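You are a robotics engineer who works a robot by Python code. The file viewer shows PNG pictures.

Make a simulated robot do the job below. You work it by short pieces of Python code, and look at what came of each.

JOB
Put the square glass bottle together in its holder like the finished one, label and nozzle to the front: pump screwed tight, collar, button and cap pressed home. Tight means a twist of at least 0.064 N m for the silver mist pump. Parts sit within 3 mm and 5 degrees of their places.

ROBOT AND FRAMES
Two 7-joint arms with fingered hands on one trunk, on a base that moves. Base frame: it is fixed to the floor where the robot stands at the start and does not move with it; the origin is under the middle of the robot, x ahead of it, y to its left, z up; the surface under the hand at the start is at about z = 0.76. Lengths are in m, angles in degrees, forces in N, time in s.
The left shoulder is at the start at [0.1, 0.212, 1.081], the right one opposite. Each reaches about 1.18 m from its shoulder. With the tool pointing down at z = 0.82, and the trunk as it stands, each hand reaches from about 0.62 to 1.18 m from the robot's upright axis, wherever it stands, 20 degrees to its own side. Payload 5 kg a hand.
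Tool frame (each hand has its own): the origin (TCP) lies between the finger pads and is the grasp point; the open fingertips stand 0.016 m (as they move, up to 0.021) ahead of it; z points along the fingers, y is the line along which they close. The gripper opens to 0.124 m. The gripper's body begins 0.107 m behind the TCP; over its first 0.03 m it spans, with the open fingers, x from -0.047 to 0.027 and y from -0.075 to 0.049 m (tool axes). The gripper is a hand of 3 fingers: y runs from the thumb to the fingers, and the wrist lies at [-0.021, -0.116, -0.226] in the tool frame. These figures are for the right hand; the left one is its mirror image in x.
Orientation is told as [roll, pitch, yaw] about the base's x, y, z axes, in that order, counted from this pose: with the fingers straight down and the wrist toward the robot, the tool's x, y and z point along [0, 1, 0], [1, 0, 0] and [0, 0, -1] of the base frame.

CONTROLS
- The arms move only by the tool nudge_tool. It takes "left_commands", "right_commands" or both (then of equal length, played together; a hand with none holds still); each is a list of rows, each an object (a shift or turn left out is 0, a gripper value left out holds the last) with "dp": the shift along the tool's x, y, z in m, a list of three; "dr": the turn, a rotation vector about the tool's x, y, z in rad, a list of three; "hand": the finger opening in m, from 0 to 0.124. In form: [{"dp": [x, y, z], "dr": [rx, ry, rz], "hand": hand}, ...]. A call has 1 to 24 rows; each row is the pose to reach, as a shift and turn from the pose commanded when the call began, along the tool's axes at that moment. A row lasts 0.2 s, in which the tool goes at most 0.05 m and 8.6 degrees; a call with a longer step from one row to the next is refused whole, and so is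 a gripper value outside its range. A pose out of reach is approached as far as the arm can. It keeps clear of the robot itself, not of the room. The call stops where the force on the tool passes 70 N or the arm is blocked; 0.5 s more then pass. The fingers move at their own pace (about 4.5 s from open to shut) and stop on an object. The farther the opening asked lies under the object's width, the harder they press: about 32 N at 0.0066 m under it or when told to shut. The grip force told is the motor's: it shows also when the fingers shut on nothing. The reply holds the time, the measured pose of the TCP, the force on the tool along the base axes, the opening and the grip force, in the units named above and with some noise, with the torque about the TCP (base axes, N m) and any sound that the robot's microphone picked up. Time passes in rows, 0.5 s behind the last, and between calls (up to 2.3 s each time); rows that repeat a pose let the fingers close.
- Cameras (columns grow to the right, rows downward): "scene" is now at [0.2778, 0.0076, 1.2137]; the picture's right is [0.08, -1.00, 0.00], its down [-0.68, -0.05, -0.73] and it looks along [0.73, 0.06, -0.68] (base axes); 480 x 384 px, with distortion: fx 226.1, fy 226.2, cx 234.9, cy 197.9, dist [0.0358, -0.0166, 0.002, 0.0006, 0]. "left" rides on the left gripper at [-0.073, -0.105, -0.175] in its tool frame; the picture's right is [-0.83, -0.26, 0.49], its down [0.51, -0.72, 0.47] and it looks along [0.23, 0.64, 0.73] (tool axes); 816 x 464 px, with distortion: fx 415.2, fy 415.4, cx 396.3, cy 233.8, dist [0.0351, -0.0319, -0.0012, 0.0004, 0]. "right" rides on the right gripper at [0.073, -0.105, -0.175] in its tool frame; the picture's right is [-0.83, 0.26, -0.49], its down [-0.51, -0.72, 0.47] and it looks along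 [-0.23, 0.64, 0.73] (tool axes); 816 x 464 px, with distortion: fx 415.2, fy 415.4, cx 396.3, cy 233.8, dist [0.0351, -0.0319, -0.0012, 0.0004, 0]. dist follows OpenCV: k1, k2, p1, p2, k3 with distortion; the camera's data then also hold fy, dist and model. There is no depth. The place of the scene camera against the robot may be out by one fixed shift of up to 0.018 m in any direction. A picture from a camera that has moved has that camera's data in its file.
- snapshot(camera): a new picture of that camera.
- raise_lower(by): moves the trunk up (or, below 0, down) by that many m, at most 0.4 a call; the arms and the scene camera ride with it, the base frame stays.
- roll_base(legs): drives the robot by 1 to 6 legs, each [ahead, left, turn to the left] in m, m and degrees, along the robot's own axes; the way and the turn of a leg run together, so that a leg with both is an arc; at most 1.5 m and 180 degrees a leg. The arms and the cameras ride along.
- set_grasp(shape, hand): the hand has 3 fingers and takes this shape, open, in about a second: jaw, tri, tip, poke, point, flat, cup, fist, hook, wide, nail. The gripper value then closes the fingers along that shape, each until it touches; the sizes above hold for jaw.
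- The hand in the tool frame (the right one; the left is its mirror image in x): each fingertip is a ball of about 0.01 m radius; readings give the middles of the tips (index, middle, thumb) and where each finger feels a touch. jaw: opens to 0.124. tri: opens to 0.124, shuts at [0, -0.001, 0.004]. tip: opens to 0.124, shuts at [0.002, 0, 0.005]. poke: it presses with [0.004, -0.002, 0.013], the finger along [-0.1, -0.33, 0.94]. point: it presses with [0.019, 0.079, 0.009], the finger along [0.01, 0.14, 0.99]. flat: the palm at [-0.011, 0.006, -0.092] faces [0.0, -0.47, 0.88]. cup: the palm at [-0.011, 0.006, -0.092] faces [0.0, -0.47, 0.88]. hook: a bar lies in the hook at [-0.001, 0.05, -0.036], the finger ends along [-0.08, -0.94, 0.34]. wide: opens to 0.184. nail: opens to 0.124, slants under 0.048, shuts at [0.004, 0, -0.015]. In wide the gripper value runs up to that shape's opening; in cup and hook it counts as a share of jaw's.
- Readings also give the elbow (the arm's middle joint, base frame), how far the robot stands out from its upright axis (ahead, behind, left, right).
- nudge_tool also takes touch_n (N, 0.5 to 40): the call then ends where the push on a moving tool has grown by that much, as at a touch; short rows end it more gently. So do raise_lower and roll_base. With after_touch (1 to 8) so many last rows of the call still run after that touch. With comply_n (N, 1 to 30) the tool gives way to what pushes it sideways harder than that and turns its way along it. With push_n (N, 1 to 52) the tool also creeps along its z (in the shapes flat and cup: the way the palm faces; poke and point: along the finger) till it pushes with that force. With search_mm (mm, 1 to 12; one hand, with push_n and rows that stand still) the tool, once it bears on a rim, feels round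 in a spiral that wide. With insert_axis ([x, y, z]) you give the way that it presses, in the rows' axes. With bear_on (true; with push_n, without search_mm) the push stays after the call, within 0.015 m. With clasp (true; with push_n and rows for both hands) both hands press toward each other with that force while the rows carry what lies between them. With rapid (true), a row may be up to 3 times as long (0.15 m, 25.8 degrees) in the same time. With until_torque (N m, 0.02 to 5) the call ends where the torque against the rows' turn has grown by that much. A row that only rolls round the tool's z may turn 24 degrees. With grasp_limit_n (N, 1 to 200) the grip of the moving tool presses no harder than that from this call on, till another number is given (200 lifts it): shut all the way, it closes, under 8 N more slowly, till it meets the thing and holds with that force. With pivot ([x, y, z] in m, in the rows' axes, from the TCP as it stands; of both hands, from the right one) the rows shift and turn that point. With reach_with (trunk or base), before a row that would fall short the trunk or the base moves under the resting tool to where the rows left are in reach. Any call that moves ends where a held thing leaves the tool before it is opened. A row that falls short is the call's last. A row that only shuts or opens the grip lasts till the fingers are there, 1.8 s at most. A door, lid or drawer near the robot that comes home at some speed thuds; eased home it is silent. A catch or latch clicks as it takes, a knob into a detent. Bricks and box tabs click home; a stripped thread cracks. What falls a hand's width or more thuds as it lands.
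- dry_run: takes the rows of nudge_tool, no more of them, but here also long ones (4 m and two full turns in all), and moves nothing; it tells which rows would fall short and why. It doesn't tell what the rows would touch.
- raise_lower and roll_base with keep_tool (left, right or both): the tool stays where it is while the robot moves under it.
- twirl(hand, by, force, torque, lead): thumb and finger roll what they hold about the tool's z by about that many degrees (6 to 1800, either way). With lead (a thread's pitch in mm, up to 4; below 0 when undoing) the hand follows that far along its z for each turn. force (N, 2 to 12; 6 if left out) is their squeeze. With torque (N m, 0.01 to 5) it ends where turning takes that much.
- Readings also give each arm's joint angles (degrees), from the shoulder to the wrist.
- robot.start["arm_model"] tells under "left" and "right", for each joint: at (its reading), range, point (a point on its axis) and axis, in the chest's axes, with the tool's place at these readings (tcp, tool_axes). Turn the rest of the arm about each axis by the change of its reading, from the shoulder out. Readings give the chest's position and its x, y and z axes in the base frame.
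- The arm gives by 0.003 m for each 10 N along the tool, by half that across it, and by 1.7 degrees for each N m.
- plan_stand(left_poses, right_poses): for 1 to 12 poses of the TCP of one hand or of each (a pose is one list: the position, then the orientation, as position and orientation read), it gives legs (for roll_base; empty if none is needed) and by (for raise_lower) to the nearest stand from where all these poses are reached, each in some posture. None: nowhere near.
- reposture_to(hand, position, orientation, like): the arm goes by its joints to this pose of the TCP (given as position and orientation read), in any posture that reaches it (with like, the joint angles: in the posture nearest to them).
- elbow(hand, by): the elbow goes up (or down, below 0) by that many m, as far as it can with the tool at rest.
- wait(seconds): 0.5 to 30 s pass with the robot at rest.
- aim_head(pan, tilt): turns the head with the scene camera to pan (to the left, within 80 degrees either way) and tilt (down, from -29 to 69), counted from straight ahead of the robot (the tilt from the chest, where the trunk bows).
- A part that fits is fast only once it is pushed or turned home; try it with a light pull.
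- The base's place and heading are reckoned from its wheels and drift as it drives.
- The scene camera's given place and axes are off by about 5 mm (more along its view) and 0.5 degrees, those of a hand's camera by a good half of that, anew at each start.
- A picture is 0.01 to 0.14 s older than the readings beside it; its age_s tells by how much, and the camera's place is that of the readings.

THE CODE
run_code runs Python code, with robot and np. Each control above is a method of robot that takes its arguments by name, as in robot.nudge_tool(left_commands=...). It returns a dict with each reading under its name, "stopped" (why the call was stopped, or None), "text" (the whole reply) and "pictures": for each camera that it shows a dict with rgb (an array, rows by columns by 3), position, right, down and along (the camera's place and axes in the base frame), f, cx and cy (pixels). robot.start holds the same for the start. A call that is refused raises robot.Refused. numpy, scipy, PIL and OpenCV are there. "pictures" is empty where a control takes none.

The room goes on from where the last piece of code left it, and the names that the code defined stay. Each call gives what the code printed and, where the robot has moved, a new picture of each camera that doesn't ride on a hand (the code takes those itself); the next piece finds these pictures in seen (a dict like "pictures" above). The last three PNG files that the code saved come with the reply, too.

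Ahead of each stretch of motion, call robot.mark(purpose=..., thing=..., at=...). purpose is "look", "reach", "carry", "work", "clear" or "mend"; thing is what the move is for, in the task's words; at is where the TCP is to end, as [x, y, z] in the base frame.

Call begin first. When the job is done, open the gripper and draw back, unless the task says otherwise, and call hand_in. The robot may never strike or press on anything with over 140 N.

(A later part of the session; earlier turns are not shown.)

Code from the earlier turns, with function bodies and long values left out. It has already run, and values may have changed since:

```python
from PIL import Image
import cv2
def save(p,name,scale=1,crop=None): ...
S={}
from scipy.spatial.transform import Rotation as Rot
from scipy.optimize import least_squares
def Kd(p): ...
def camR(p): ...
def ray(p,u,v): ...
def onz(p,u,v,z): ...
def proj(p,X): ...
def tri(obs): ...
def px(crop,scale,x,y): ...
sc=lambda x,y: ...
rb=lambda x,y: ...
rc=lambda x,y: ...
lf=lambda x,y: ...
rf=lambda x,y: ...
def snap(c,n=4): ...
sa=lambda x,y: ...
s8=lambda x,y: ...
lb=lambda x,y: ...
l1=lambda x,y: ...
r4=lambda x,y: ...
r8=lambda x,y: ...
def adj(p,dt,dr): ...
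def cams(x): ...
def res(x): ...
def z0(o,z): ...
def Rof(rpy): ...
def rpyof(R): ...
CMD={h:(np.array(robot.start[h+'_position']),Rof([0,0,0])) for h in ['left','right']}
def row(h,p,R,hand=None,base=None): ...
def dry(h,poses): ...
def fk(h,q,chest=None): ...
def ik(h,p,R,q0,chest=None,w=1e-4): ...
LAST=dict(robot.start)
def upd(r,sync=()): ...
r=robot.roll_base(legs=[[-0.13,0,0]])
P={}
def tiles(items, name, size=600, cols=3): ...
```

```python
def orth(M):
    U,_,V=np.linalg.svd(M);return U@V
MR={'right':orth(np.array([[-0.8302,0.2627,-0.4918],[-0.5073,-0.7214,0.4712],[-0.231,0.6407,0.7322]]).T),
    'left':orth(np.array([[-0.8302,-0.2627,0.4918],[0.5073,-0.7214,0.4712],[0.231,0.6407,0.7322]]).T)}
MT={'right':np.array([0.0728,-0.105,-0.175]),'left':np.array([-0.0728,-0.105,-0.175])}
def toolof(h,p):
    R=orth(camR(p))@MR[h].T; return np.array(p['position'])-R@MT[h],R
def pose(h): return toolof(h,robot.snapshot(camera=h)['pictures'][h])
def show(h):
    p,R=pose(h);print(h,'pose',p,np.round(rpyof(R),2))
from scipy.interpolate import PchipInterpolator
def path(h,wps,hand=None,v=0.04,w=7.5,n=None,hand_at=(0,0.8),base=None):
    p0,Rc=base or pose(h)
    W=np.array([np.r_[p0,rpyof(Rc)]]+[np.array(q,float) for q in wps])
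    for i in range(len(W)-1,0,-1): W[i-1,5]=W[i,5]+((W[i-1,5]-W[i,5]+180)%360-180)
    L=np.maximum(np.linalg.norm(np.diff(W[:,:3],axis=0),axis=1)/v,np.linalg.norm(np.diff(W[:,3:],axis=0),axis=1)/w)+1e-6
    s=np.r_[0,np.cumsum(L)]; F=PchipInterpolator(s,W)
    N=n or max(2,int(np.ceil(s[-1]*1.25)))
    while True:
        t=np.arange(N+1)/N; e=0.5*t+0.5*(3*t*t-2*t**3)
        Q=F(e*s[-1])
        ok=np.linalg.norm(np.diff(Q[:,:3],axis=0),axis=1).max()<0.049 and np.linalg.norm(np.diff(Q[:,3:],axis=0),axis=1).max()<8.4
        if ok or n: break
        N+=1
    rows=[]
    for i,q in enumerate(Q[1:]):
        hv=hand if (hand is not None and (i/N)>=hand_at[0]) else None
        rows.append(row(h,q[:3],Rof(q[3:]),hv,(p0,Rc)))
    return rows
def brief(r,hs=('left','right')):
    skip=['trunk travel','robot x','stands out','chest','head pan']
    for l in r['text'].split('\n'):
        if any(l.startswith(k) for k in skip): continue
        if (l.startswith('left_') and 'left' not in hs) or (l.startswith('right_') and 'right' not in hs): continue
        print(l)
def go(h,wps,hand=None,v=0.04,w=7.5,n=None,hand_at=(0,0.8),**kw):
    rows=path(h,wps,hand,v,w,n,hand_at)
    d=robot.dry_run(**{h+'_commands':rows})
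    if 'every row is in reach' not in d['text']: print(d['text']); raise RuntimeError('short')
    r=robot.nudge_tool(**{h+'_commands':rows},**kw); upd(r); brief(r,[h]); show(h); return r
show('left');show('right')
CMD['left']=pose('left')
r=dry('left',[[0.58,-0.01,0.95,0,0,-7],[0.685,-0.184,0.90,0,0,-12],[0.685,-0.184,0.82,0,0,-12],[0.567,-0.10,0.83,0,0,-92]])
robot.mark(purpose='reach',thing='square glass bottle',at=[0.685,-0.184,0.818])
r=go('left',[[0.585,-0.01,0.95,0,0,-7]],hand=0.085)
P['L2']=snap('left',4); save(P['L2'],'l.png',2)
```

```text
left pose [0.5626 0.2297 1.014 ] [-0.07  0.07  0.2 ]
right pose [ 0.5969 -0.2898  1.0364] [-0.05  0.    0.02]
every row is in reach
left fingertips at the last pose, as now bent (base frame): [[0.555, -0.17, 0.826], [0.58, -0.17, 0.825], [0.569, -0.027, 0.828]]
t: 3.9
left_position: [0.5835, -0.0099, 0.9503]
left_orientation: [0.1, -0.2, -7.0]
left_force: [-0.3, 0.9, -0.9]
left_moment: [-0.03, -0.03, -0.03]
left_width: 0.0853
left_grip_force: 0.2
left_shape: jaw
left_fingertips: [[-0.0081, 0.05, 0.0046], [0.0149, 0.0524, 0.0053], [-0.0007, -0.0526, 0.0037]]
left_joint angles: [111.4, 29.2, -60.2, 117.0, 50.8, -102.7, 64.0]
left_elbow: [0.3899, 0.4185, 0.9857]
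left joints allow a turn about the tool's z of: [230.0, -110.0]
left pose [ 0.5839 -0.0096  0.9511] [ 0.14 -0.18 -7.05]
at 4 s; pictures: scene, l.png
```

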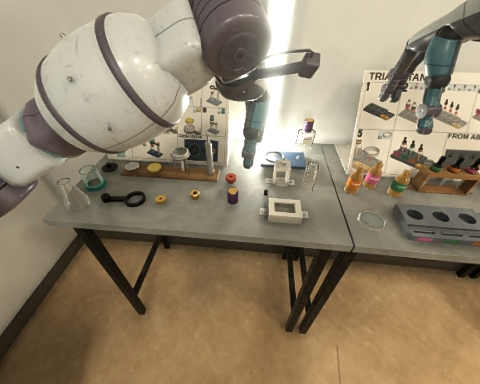

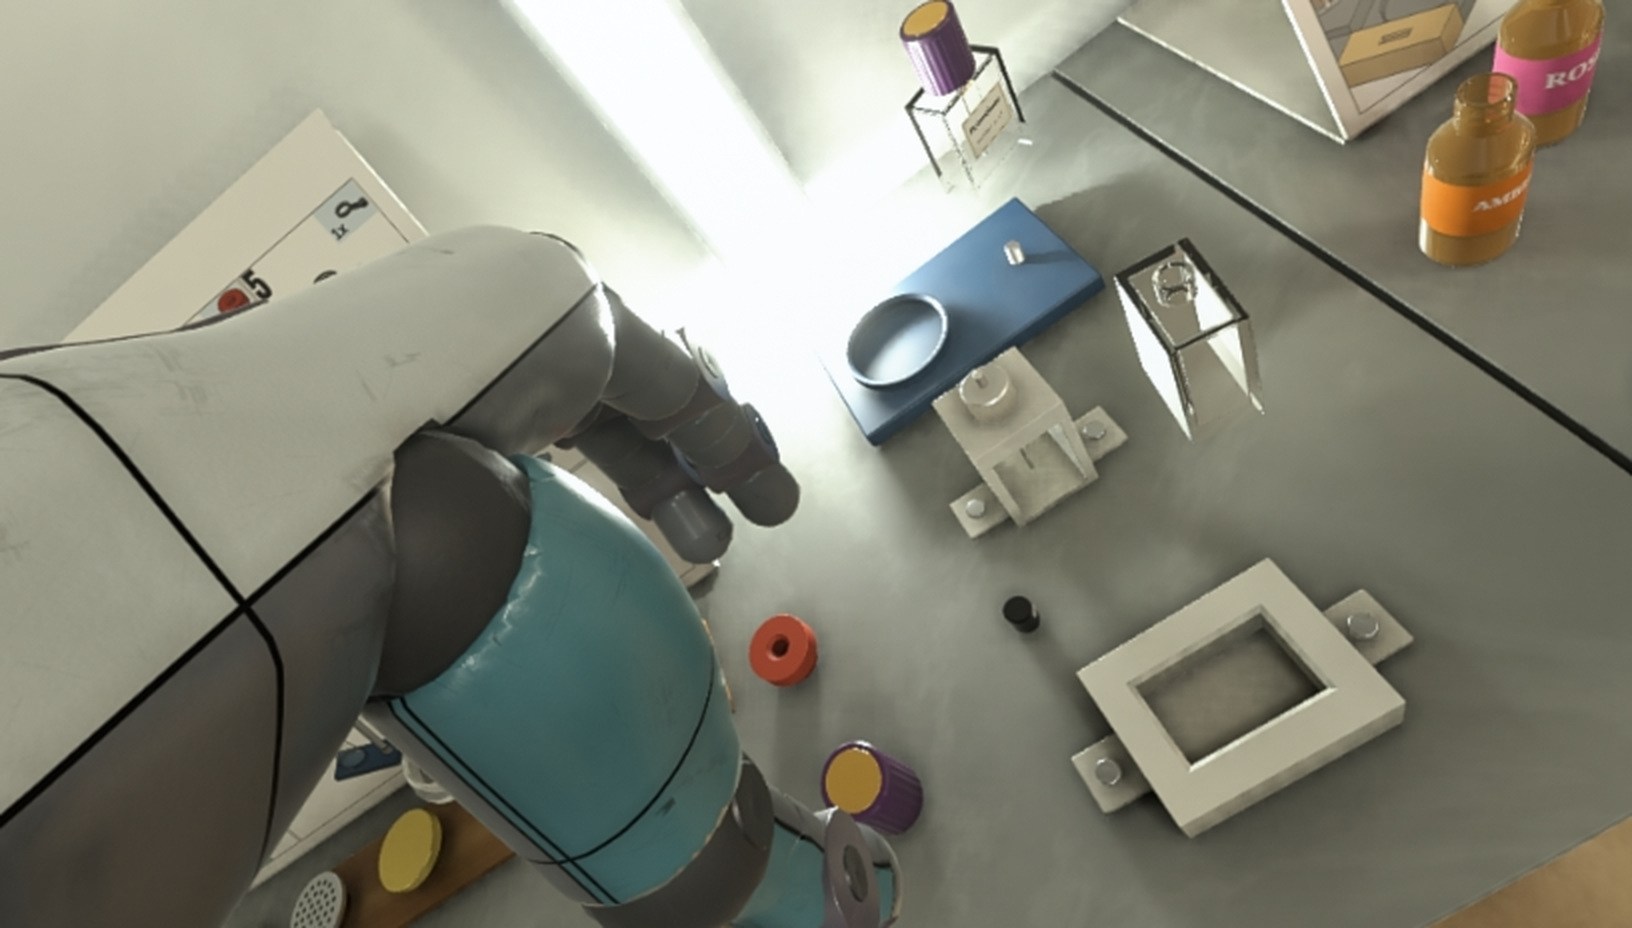

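```python
save(P['L2'],'a.png',7,(425,90,645,280))
save(P['L2'],'b.png',7,(490,270,715,425))
save(P['left1'],'c.png',5,(540,0,816,345))
```

```text
at 4 s; pictures: a.png, b.png, c.png
```

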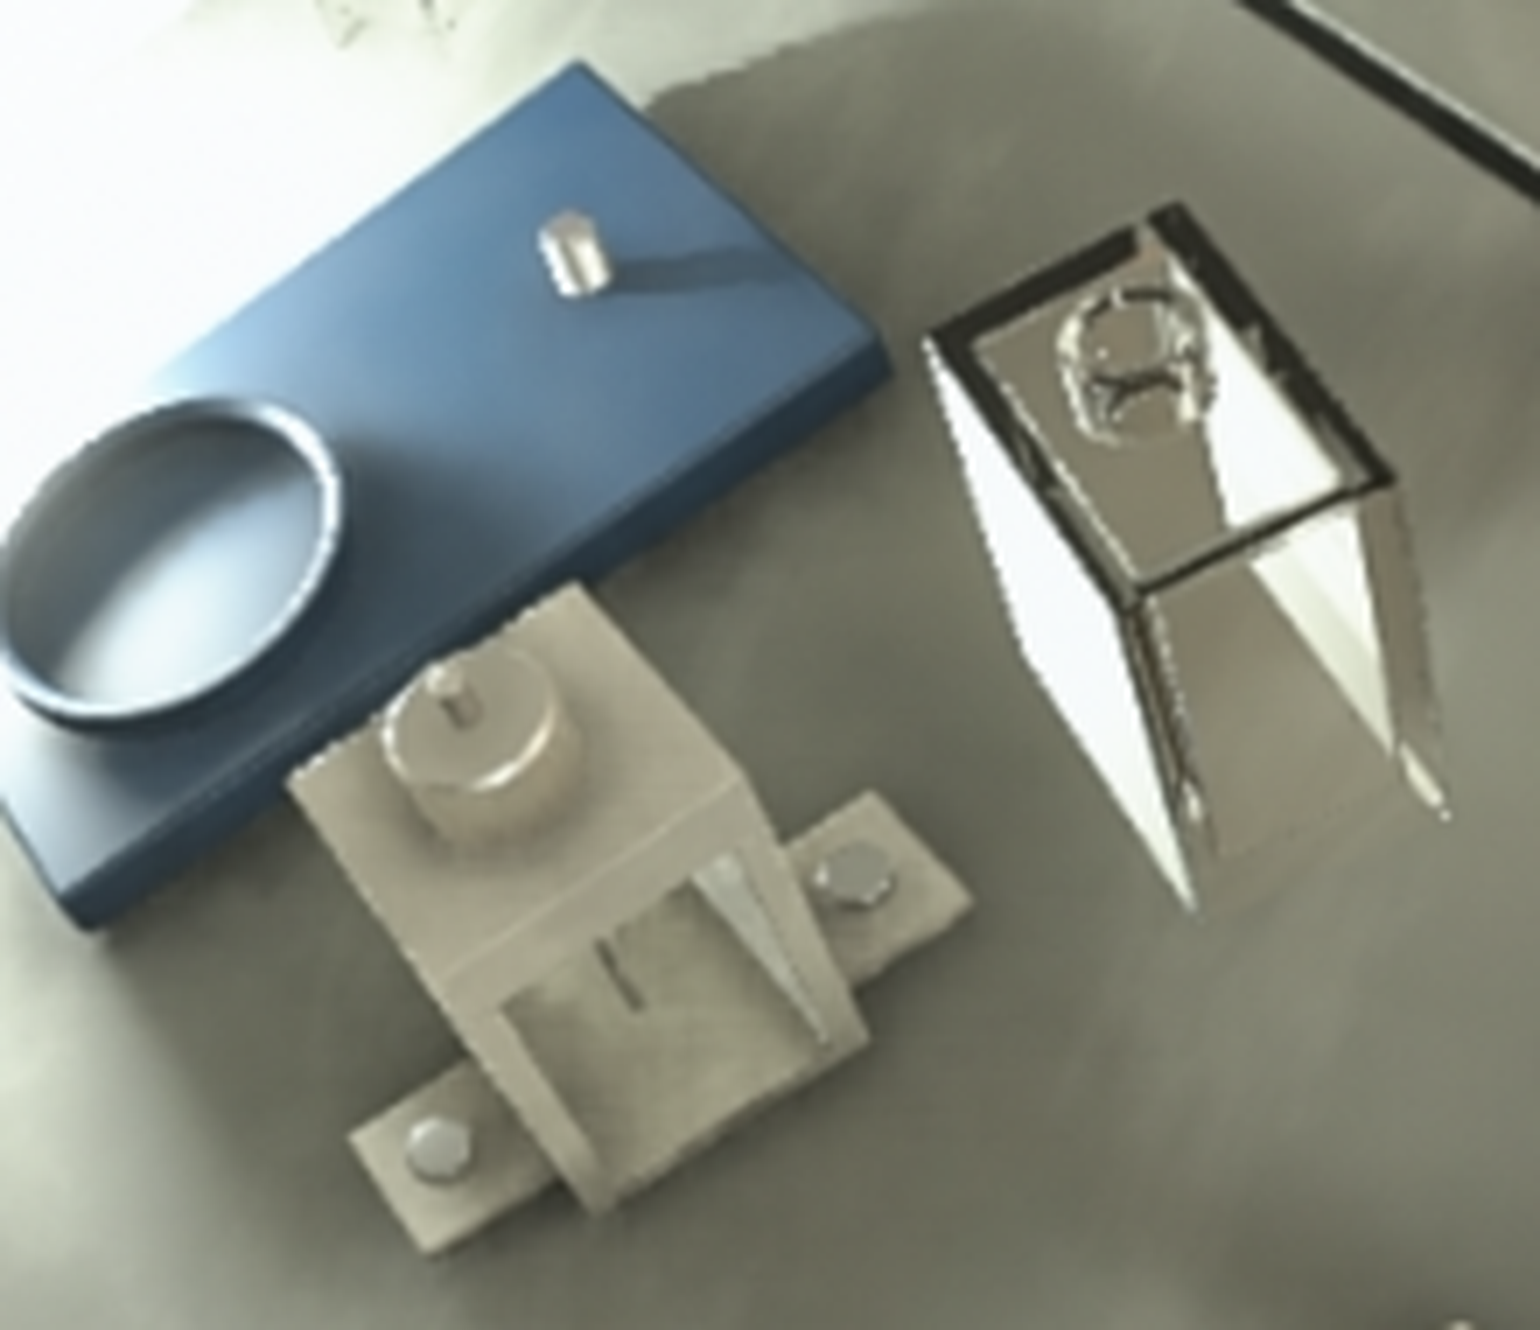

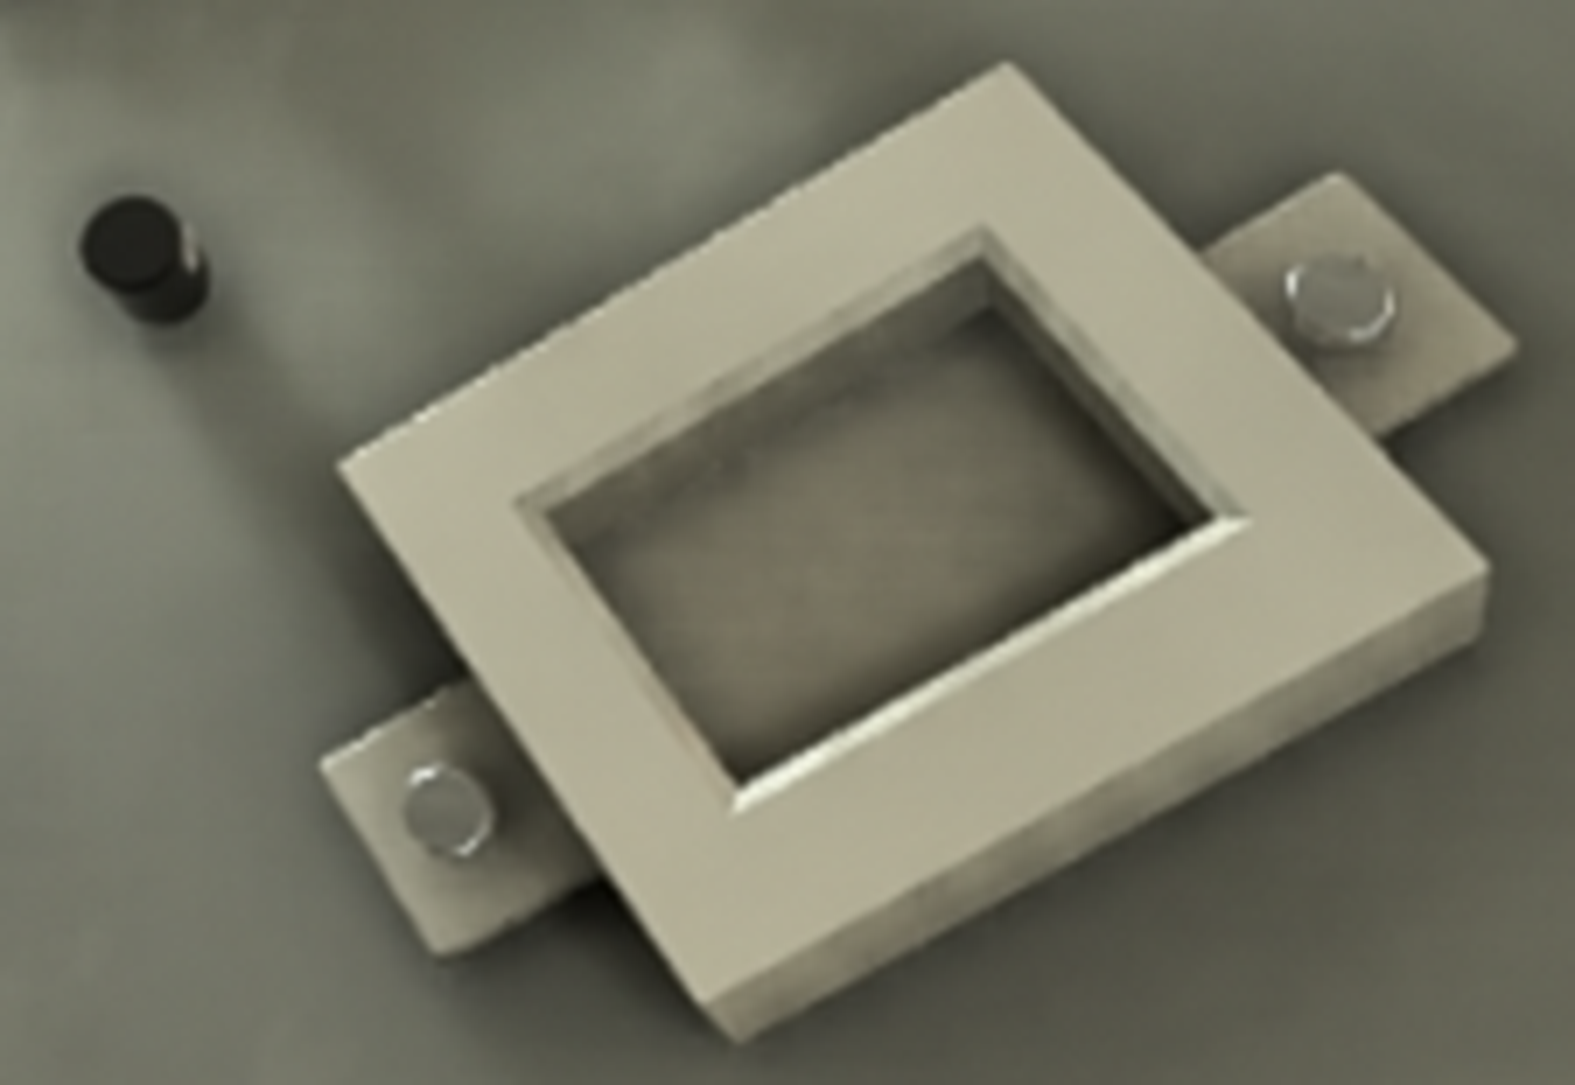

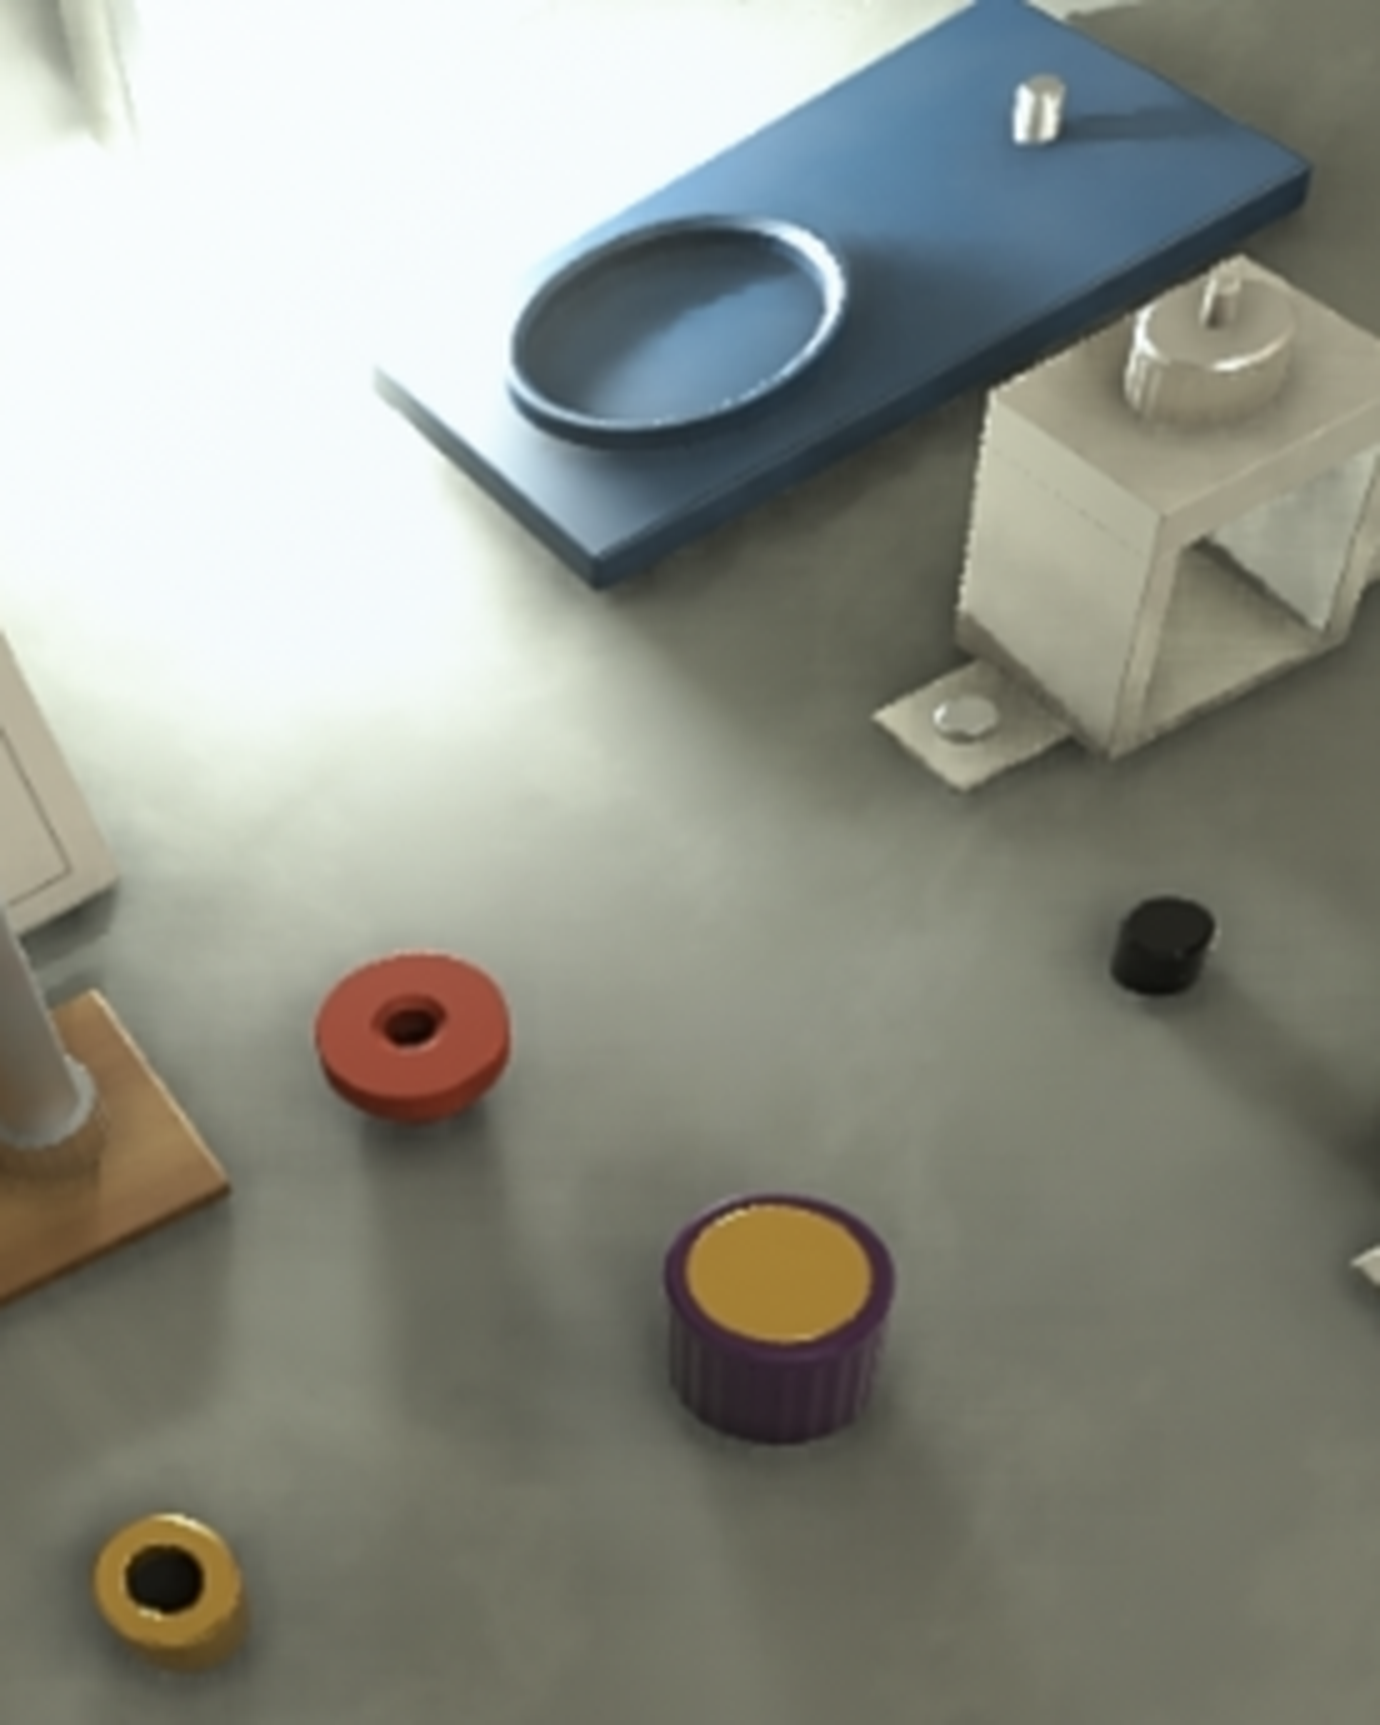

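```python
P['L0']=S['left'];P['R0']=S['right'];P['L1']=P['left1'];P['R1']=P['right1']
OB={}
def add(view,crop,scale,d):
    for n,(x,y) in d.items(): OB.setdefault(n,{})[view]=px(crop,scale,x,y)
add('L0',(560,60),4,dict(b1=(773,524),b2=(512,292),red=(634,1017),wood1=(275,921),wood2=(438,1154)))
add('R0',(0,150),4,dict(b1=(159,366),b2=(443,123),b3=(966,424),b4=(772,692),stem=(108,657),sscrR=(328,867),tab1=(415,841),tab2=(334,944),
   botFL=(569,792),botFR=(702,893),botNL=(326,1028),botNR=(468,1130),stFL=(101,546),stFR=(330,662),stNR=(153,849)))
add('R0',(220,150),8,dict(fincap=(585,252)))
add('R1',(85,165),8,dict(stFL=(437,92),stFR=(786,295),stNR=(562,528),stNL=(183,320),stem=(511,202),pump=(507,243),sscrR=(718,698),tab1=(842,684),tab2=(730,816),tab4=(68,453),
   b4=(1372,515),botFL=(1162,520),botFR=(1362,688),botNL=(838,798),botNR=(1052,962)))
add('R1',(0,235),7,dict(button=(364,127),hFL=(121,371),hFR=(805,722),hNR=(383,1226),pFL=(132,526),pFR=(612,769),pNR=(358,1060),hscrR=(708,1045),ht1=(855,996),ht2=(715,1180)))
add('R1',(0,0),2,dict(b1=(271,310),b3=(582,364),fincap=(676,226)))
add('L1',(700,40),7,dict(stFL=(266,266),stFR=(618,73),stNL=(507,443),stem=(596,113),pump=(583,170),sscrL=(233,720),tab3=(100,721),tab4=(228,826),button=(517,1019)))
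add('L1',(540,0),5,dict(b1=(597,562),b4=(1313,162),red=(410,1022),wood1=(94,989),wood2=(232,1187),cap=(779,1273),collar=(165,1579),ht3=(1351,1264)))
add('L2',(425,90),7,dict(b1=(64,902),b3=(579,58),b4=(880,332),botFL=(922,335),botFR=(1180,198),botNR=(1398,479),botNL=(1124,609),neck=(1128,335),
  stFL=(287,779),stFR=(577,580),stNR=(746,773),stNL=(440,982),stem=(447,681),pump=(468,718),sscrR=(856,873),sscrL=(438,1147),tab1=(872,788),tab2=(974,900),tab3=(347,1137),tab4=(428,1256)))
add('L2',(490,270),7,dict(button=(131,243),hFL=(336,466),hFR=(1008,58),hNR=(1491,566),hNL=(705,1003),pFL=(514,501),pFR=(982,223),pNR=(1254,520),pNL=(732,817),
  hscrR=(1340,298),hscrL=(445,808),ht1=(1338,170),ht2=(1520,346),ht3=(318,765),ht4=(440,958)))
add('L2',(0,0),2,dict(fincap=(925,18),red=(779,647),cap=(853,779)))
TOOLOBS=[]  # (hand, point in tool frame, (u,v), sigma)
def corr(p,he,vw=None,h=None):
    q=dict(p);R=orth(camR(p));t=np.array(p['position'],float)
    T,RT=toolof(h,p)
    t=t+RT@he[:3]; R=R@Rot.from_rotvec(he[3:]).as_matrix()
    if vw is not None:
        D=Rot.from_rotvec(vw[3:]).as_matrix(); t=T+D@(t-T)+vw[:3]; R=D@R
    q['position']=t;q['right'],q['down'],q['along']=R.T; return q
SAMEZ=[['hFL','hFR','hNR','hNL','pFL','pFR','pNR','pNL'],['stFL','stFR','stNR','stNL'],['botFL','botFR','botNR','botNL'],['b1','b2','b3','b4'],['tab1','tab2','tab3','tab4','ht1','ht2','ht3','ht4'],['sscrL','sscrR','hscrL','hscrR']]
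HE={};V={};X={};VW={}
def ba(verbose=True):
    views=sorted({v for o in OB.values() for v in o}); hn=lambda v:'left' if v[0]=='L' else 'right'
    names=[n for n in OB if len(OB[n])>1 or any(n in g for g in SAMEZ)]
    X0=[tri([(P[v],)+OB[n][v] for v in OB[n]])[0] if len(OB[n])>1 else onz(P[list(OB[n])[0]],*list(OB[n].values())[0],.78) for n in names]
    nv=len(views)
    idx={v:[i for i,n in enumerate(names) if v in OB[n]] for v in views}; uv={v:np.array([OB[names[i]][v] for i in idx[v]]) for v in views}
    def unpack(x):
        he={'left':x[:6],'right':x[6:12]};C={}
        for i,v in enumerate(views):
            q=corr(P[v],he[hn(v)],x[15+6*i:21+6*i],hn(v))
            if v in('L0','R0'):
                D=Rot.from_rotvec([0,0,x[14]]).as_matrix();q['position']=D@q['position']+[x[12],x[13],0]
                for k in['right','down','along']:q[k]=D@q[k]
            C[v]=q
        return he,C,x[15+6*nv:].reshape(-1,3)
    def res(x):
        he,C,XX=unpack(x);o=[]
        for v in views: o.append(((proj(C[v],XX[idx[v]])-uv[v])/0.35).ravel())
        o.append(x[:12]/np.tile([.002]*3+[.004]*3,2));o.append(x[12:15]/[.004,.004,.006])
        o.append(x[15:15+6*nv]/np.tile([.0006]*3+[.0012]*3,nv))
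        for g in SAMEZ:
            z=np.array([XX[names.index(n),2] for n in g if n in names]);o.append((z-z.mean())/.0002)
        for h,pt,w,sg in TOOLOBS:
            p=P['L1' if h=='left' else 'R1'];T,RT=toolof(h,p)
            o.append((proj(corr(p,he[h],None,h),T+RT@np.array(pt))[0]-w)/sg)
        return np.concatenate(o)
    f=least_squares(res,np.r_[np.zeros(15+6*nv),np.ravel(X0)],x_scale=.001,loss='soft_l1',f_scale=2)
    he,C,XX=unpack(f.x);HE.update(he);V.update(C);X.update(dict(zip(names,XX)))
    sd=np.sqrt(np.diag(np.linalg.inv(f.jac.T@f.jac)))
    print('cost',f.cost,'HE mm/mrad',np.round(f.x[:15]*1e3,1),'sd',np.round(sd[:12]*1e3,1))
    for i,v in enumerate(views):
        VW[v]=f.x[15+6*i:21+6*i]
        print(v,np.round(VW[v]*1e3,1),'rms',np.round(np.sqrt(np.mean((proj(C[v],XX[idx[v]])-uv[v])**2)),2))
    for i,n in enumerate(names):
        e=max(np.abs(proj(C[v],XX[i])[0]-OB[n][v]).max() for v in OB[n])
        if verbose is True or (verbose and n in verbose) or e>1: print(n,XX[i],np.round(sd[15+6*nv+3*i:][:3]*1e3,1),round(e,1))
ba()
def rect(ns):
    FL,FR,NR,NL=[X[n] for n in ns];c=(FL+FR+NR+NL)/4;a=(FL+FR-NL-NR)/2;b=(FL+NL-FR-NR)/2
    print('c',c,'len x',np.linalg.norm(a),'yaw',np.degrees(np.arctan2(a[1],a[0])),'len y',np.linalg.norm(b),'yaw',np.degrees(np.arctan2(-b[0],b[1])));return c
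for k in ['bot','h','p','st']: rect([k+s for s in ['FL','FR','NR','NL']])
def overlay(p,name,scale,crop,curves=(),pts=(),spheres=()):
    im=Image.fromarray(np.asarray(p['rgb']).clip(0,255).astype(np.uint8)).crop(crop);im=np.array(im.resize((im.width*scale,im.height*scale),Image.BICUBIC))
    f=lambda Q:((proj(p,Q)-crop[:2]+.5)*scale-.5)
    curves=list(curves)
    for c,r_ in spheres:
        d=c-p['position'];d/=np.linalg.norm(d);a=np.cross(d,[0.3,0.2,1]);a/=np.linalg.norm(a);b=np.cross(d,a);t=np.linspace(0,2*np.pi,40)[:,None]
        curves.append(c+r_*(np.cos(t)*a+np.sin(t)*b))
    for c in curves: cv2.polylines(im,[np.round(f(c)*8).astype(np.int32)],False,(255,0,0),1,cv2.LINE_AA,3)
    for q in pts: cv2.circle(im,tuple(int(round(v)) for v in f(q)[0]),3,(0,255,0),-1)
    Image.fromarray(im).save(name)
T,RT=toolof('left',P['L2'])
overlay(corr(P['L2'],HE['left'],None,'left'),'a.png',8,(310,190,430,300),spheres=[(T+RT@np.array(t),.01) for t in LAST['left_fingertips']])
T,RT=toolof('right',P['R1'])
overlay(corr(P['R1'],HE['right'],None,'right'),'b.png',8,(380,160,500,270),spheres=[(T+RT@np.array(t),.01) for t in LAST['right_fingertips']])
```

```text
cost 39.201325770263594 HE mm/mrad [-0.7 -0.3 -0.2 -1.   1.  -4.5  0.1  0.4  0.2  1.3  0.4 -0.3 -0.9 -0.4  0.1] sd [1.6 1.5 1.5 2.4 2.4 2.3 1.6 1.5 1.5 2.5 2.9 2.5]
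L0 [-0.1 -0.2  0.2 -0.5  0.1  0.2] rms 0.11
L1 [ 0.5  0.3 -0.2  1.2 -0.6 -0.4] rms 0.21
L2 [-0.4 -0.  -0.  -0.8  0.7  0.5] rms 0.22
R0 [ 0.1  0.2 -0.4  0.   0.  -0.4] rms 0.19
R1 [-0.1 -0.2  0.3 -0.1 -0.1  0.5] rms 0.23
b1 [ 0.7726 -0.0423  0.7766] [2.3 1.9 2.2] 0.6
b2 [ 0.8601 -0.045   0.7766] [2.6 2.  2.3] 0.1
red [0.6895 0.0508 0.7846] [2.1 1.9 2.2] 0.4
wood1 [0.7444 0.092  0.7694] [2.5 2.  3.2] 0.1
wood2 [0.6855 0.0937 0.7664] [2.3 1.9 3. ] 0.1
b3 [ 0.8554 -0.1936  0.7766] [2.7 2.  2.3] 0.3
b4 [ 0.7674 -0.1905  0.7766] [2.3 1.9 2.3] 0.9
stem [ 0.6986 -0.1016  0.8529] [2.  1.7 2. ] 0.6
sscrR [ 0.6975 -0.1353  0.769 ] [2.1 1.8 2.2] 0.2
tab1 [ 0.7092 -0.1455  0.7661] [2.2 1.8 2.2] 0.2
tab2 [ 0.6854 -0.1449  0.766 ] [2.1 1.8 2.2] 0.3
botFL [ 0.714  -0.1736  0.8346] [2.1 1.8 2. ] 0.5
botFR [ 0.7073 -0.2046  0.8346] [2.1 1.8 2. ] 0.2
botNL [ 0.6634 -0.1639  0.8348] [2.  1.7 2. ] 0.5
botNR [ 0.6575 -0.193   0.8347] [2.  1.8 2. ] 0.5
stFL [ 0.7194 -0.0804  0.8311] [2.1 1.8 2. ] 0.3
stFR [ 0.7181 -0.1241  0.8311] [2.1 1.8 2. ] 0.4
stNR [ 0.6781 -0.1225  0.8312] [2.  1.7 2. ] 0.4
fincap [ 0.9033 -0.2004  0.8757] [2.8 2.  2.1] 0.4
stNL [ 0.6793 -0.0791  0.831 ] [2.  1.7 2. ] 0.7
pump [ 0.6989 -0.1015  0.8443] [2.  1.7 2. ] 0.2
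tab4 [ 0.6879 -0.0576  0.7661] [2.1 1.8 2.2] 0.4
button [ 0.6391 -0.0561  0.7765] [2.  1.8 2.2] 0.2
hFL [ 0.5974 -0.0611  0.7884] [1.9 1.7 2.2] 0.5
hFR [ 0.5946 -0.1451  0.7885] [1.9 1.7 2.2] 0.1
hNR [ 0.5306 -0.1429  0.7884] [1.8 1.7 2.2] 0.3
pFL [ 0.5832 -0.0742  0.7885] [1.8 1.7 2.2] 0.2
pFR [ 0.5814 -0.1311  0.7884] [1.8 1.7 2.2] 0.4
pNR [ 0.5441 -0.13    0.7885] [1.8 1.7 2.2] 0.1
hscrR [ 0.5621 -0.1558  0.769 ] [1.8 1.7 2.2] 0.1
ht1 [ 0.5737 -0.166   0.7661] [1.8 1.7 2.2] 0.0
ht2 [ 0.5499 -0.1654  0.7661] [1.8 1.7 2.2] 0.1
sscrL [ 0.7001 -0.0674  0.769 ] [2.2 1.8 2.2] 0.0
tab3 [ 0.7121 -0.0578  0.7661] [2.2 1.8 2.2] 0.2
cap [0.6052 0.038  0.8018] [1.9 1.8 2.1] 0.1
ht3 [ 0.5777 -0.0385  0.7661] [1.9 1.7 2.2] 0.1
hNL [ 0.5331 -0.0595  0.7885] [1.8 1.7 2.2] 0.0
pNL [ 0.5459 -0.0726  0.7885] [1.8 1.7 2.2] 0.0
hscrL [ 0.566 -0.048  0.769] [1.8 1.7 2.3] 0.0
ht4 [ 0.5541 -0.038   0.7661] [1.8 1.7 2.2] 0.0
c [ 0.6855 -0.1838  0.8347] len x 0.05132378019325748 yaw -11.986206346681511 len y 0.030759266998417075 yaw -11.844582859203426
c [ 0.5639 -0.1022  0.7884] len x 0.06418851632068565 yaw -1.6693008151186195 len y 0.08373980929670777 yaw -1.823214900134383
c [ 0.5637 -0.102   0.7885] len x 0.037335609849099956 yaw -2.0830483955536896 len y 0.05720138043056592 yaw -1.786664263837213
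c [ 0.6987 -0.1015  0.8311] len x 0.040089502646345164 yaw -2.0734006626335875 len y 0.04355092974744352 yaw -1.7071228727485575
at 4 s; pictures: a.png, b.png
```

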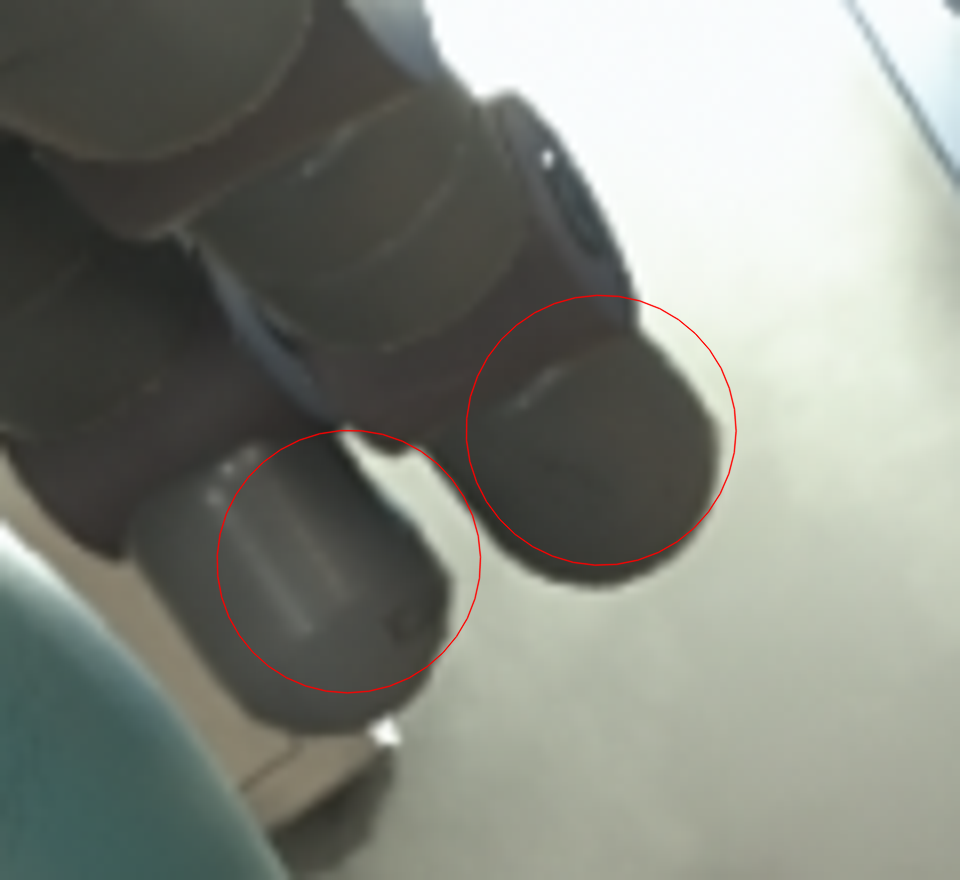

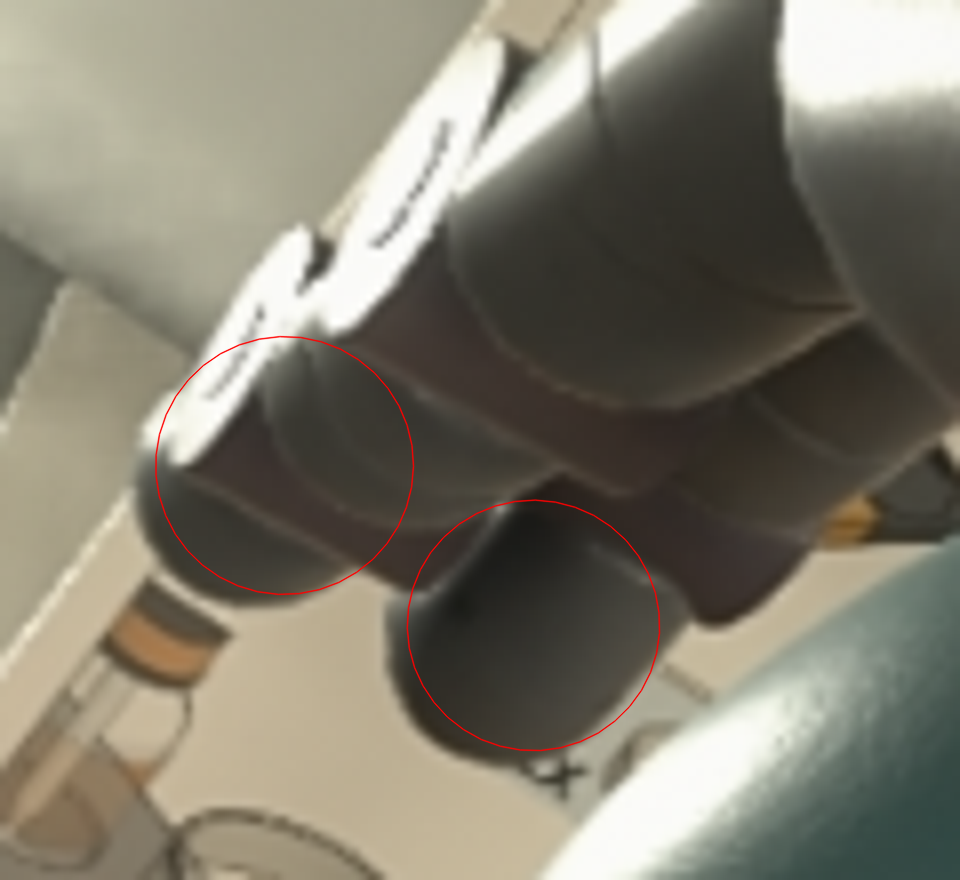

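```python
TOOLOBS[:]=[('left',[-0.0081,0.05,0.0046],px((310,190),8,588,455),2.0),('left',[0.0149,0.0524,0.0053],px((310,190),8,318,605),2.0),
 ('right',[0.0088,0.0712,0.0035],px((380,160),8,262,482),2.0),('right',[-0.016,0.0723,0.0049],px((380,160),8,510,640),2.0)]
ba(False)
cb=rect(['bot'+s for s in ['FL','FR','NR','NL']])
g=cb-Rof([0,0,-12])@[0.003,0,0]; print(g)
robot.mark(purpose='reach',thing='square glass bottle',at=[float(g[0]),float(g[1]),0.817])
r=go('left',[[0.668,-0.16,0.915,0,0,-11.5],[g[0],g[1],0.868,0,0,-12]],hand=0.078)
P['L3']=snap('left',4); save(P['L3'],'l.png',2)
P['R3']=snap('right',4); save(P['R3'],'r.png',2)
```

```text
cost 41.665371974461394 HE mm/mrad [-2.3  1.2 -0.3 -0.   1.3 -4.8 -0.7  1.6 -0.3  1.3  2.1 -0.7 -1.1 -0.6  0. ] sd [1.  1.1 1.2 2.3 2.3 2.  1.  1.3 1.1 2.4 2.7 2.2]
L0 [-0.1 -0.2  0.2 -0.5  0.1  0.2] rms 0.12
L1 [ 0.5  0.2 -0.2  1.2 -0.5 -0.4] rms 0.21
L2 [-0.3  0.2  0.1 -0.8  0.6  0.6] rms 0.23
R0 [ 0.1  0.2 -0.4  0.  -0.  -0.4] rms 0.18
R1 [-0.1 -0.4  0.2 -0.1 -0.   0.4] rms 0.23
c [ 0.6869 -0.1855  0.8354] len x 0.05129699898492744 yaw -12.010718560772588 len y 0.030728430821411603 yaw -11.855010057899344
[ 0.6863 -0.1884  0.8354]
t: 6.0
left_position: [0.686, -0.1887, 0.8667]
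left_orientation: [-0.1, 0.0, -11.8]
left_force: [-0.7, 0.8, 0.4]
left_moment: [0.02, 0.0, 0.04]
left_width: 0.0786
left_grip_force: 0.0
left_shape: jaw
left_fingertips: [[-0.0085, 0.0483, 0.0043], [0.0148, 0.0488, 0.0051], [0.0, -0.0501, 0.0042]]
left_joint angles: [110.9, 9.2, -68.8, 89.4, 41.4, -88.9, 57.9]
left_elbow: [0.4363, 0.2532, 0.9654]
left joints allow a turn about the tool's z of: [150.0, -40.0]
left pose [ 0.6882 -0.1882  0.8666] [ -0.04  -0.05 -11.85]
at 6 s; pictures: scene, l.png, r.png
```

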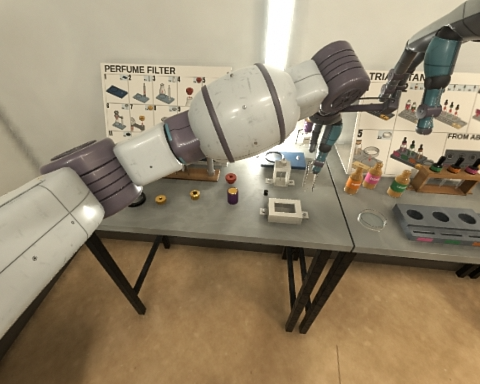

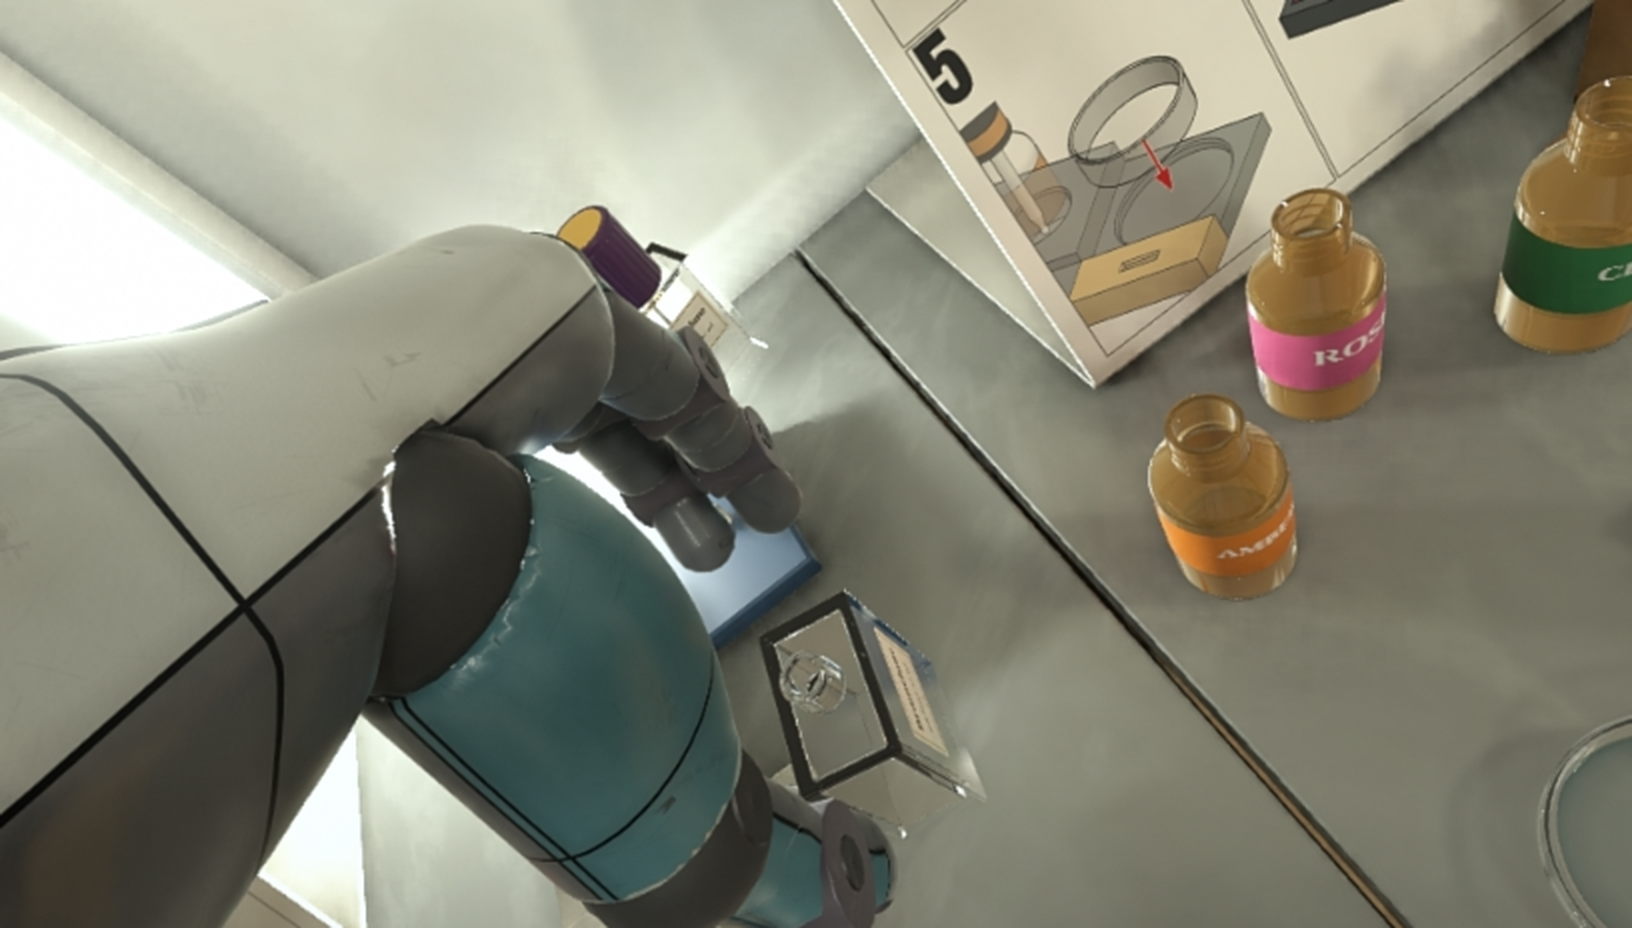

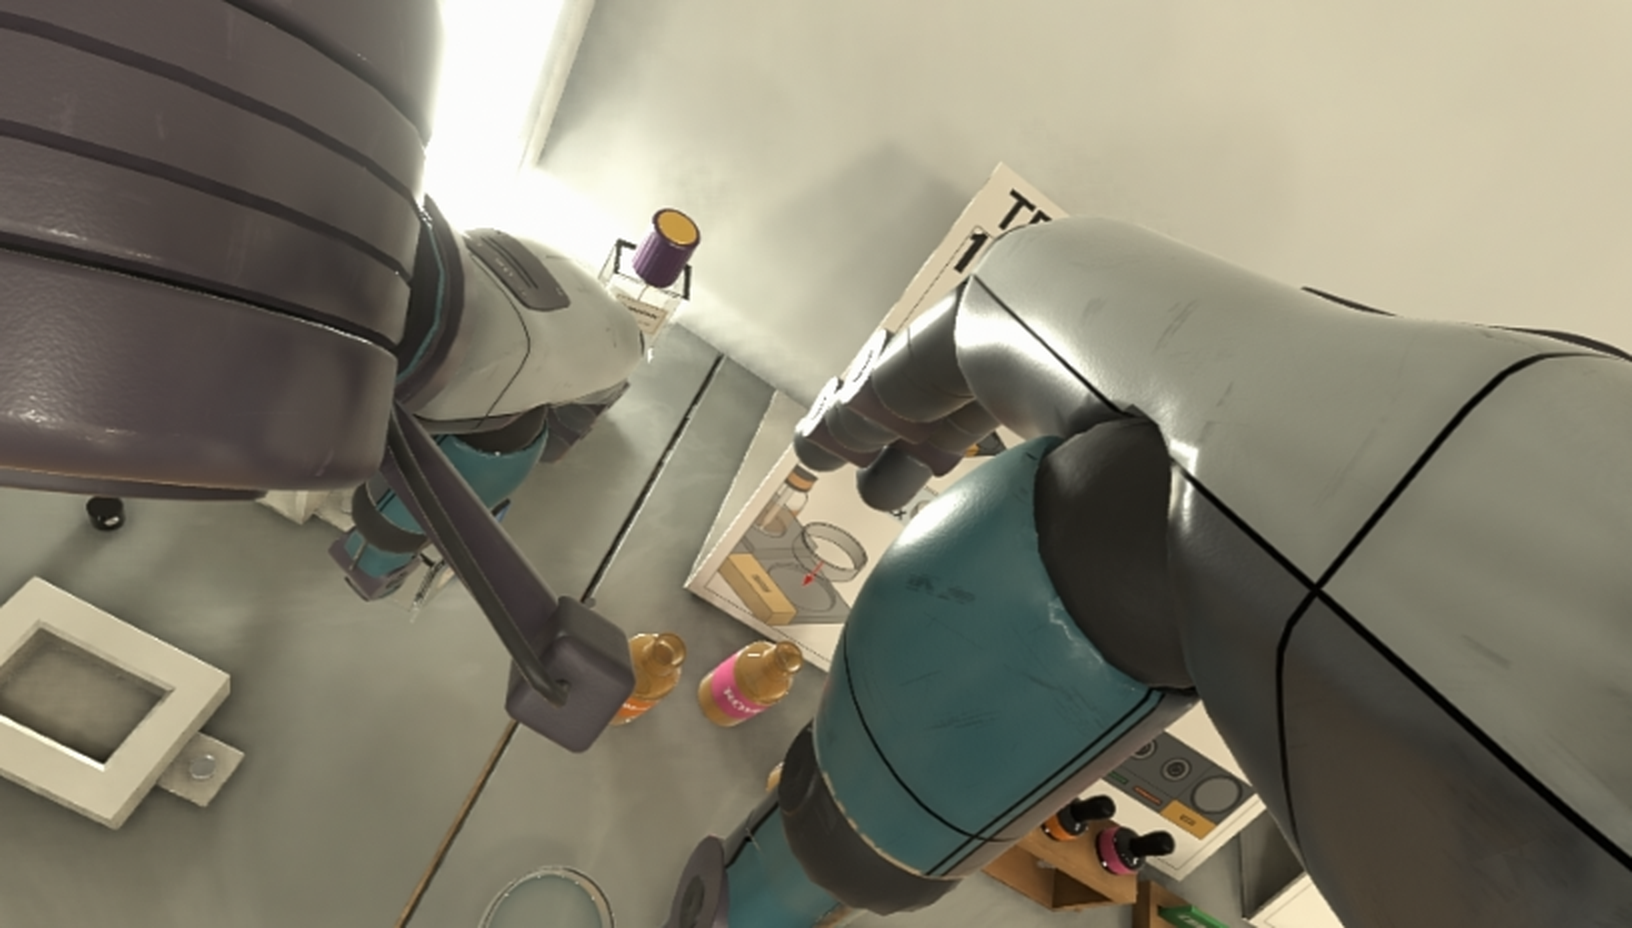

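```python
def box(c,a,b,yaw,z0,z1):
    R=Rot.from_euler('z',yaw,degrees=True).as_matrix()
    q=[R@[sx*a/2,sy*b/2,0]+[c[0],c[1],0] for sx,sy in [(1,1),(1,-1),(-1,-1),(-1,1),(1,1)]];q=np.array(q)
    return [q+[0,0,z0],q+[0,0,z1]]+[np.array([k+[0,0,z0],k+[0,0,z1]]) for k in q[:4]]
def circ(c,r_,z=None,R=np.eye(3)):
    t=np.linspace(0,2*np.pi,49);c=np.array(c,float)
    if z is not None: c=np.r_[c[:2],z]
    return c+(r_*np.c_[np.cos(t),np.sin(t),0*t])@R.T
cam=lambda v:corr(P[v],HE['left' if v[0]=='L' else 'right'],None,'left' if v[0]=='L' else 'right')
overlay(cam('L3'),'a.png',8,(360,265,510,430),curves=box(cb,.0513,.0307,-12,.764,.8354),pts=[X['b4']])
save(P['L3'],'b.png',8,(360,265,510,430))
show('right')
```

```text
right pose [ 0.5968 -0.2876  1.0369] [-0.03 -0.    0.09]
at 6 s; pictures: a.png, b.png
```

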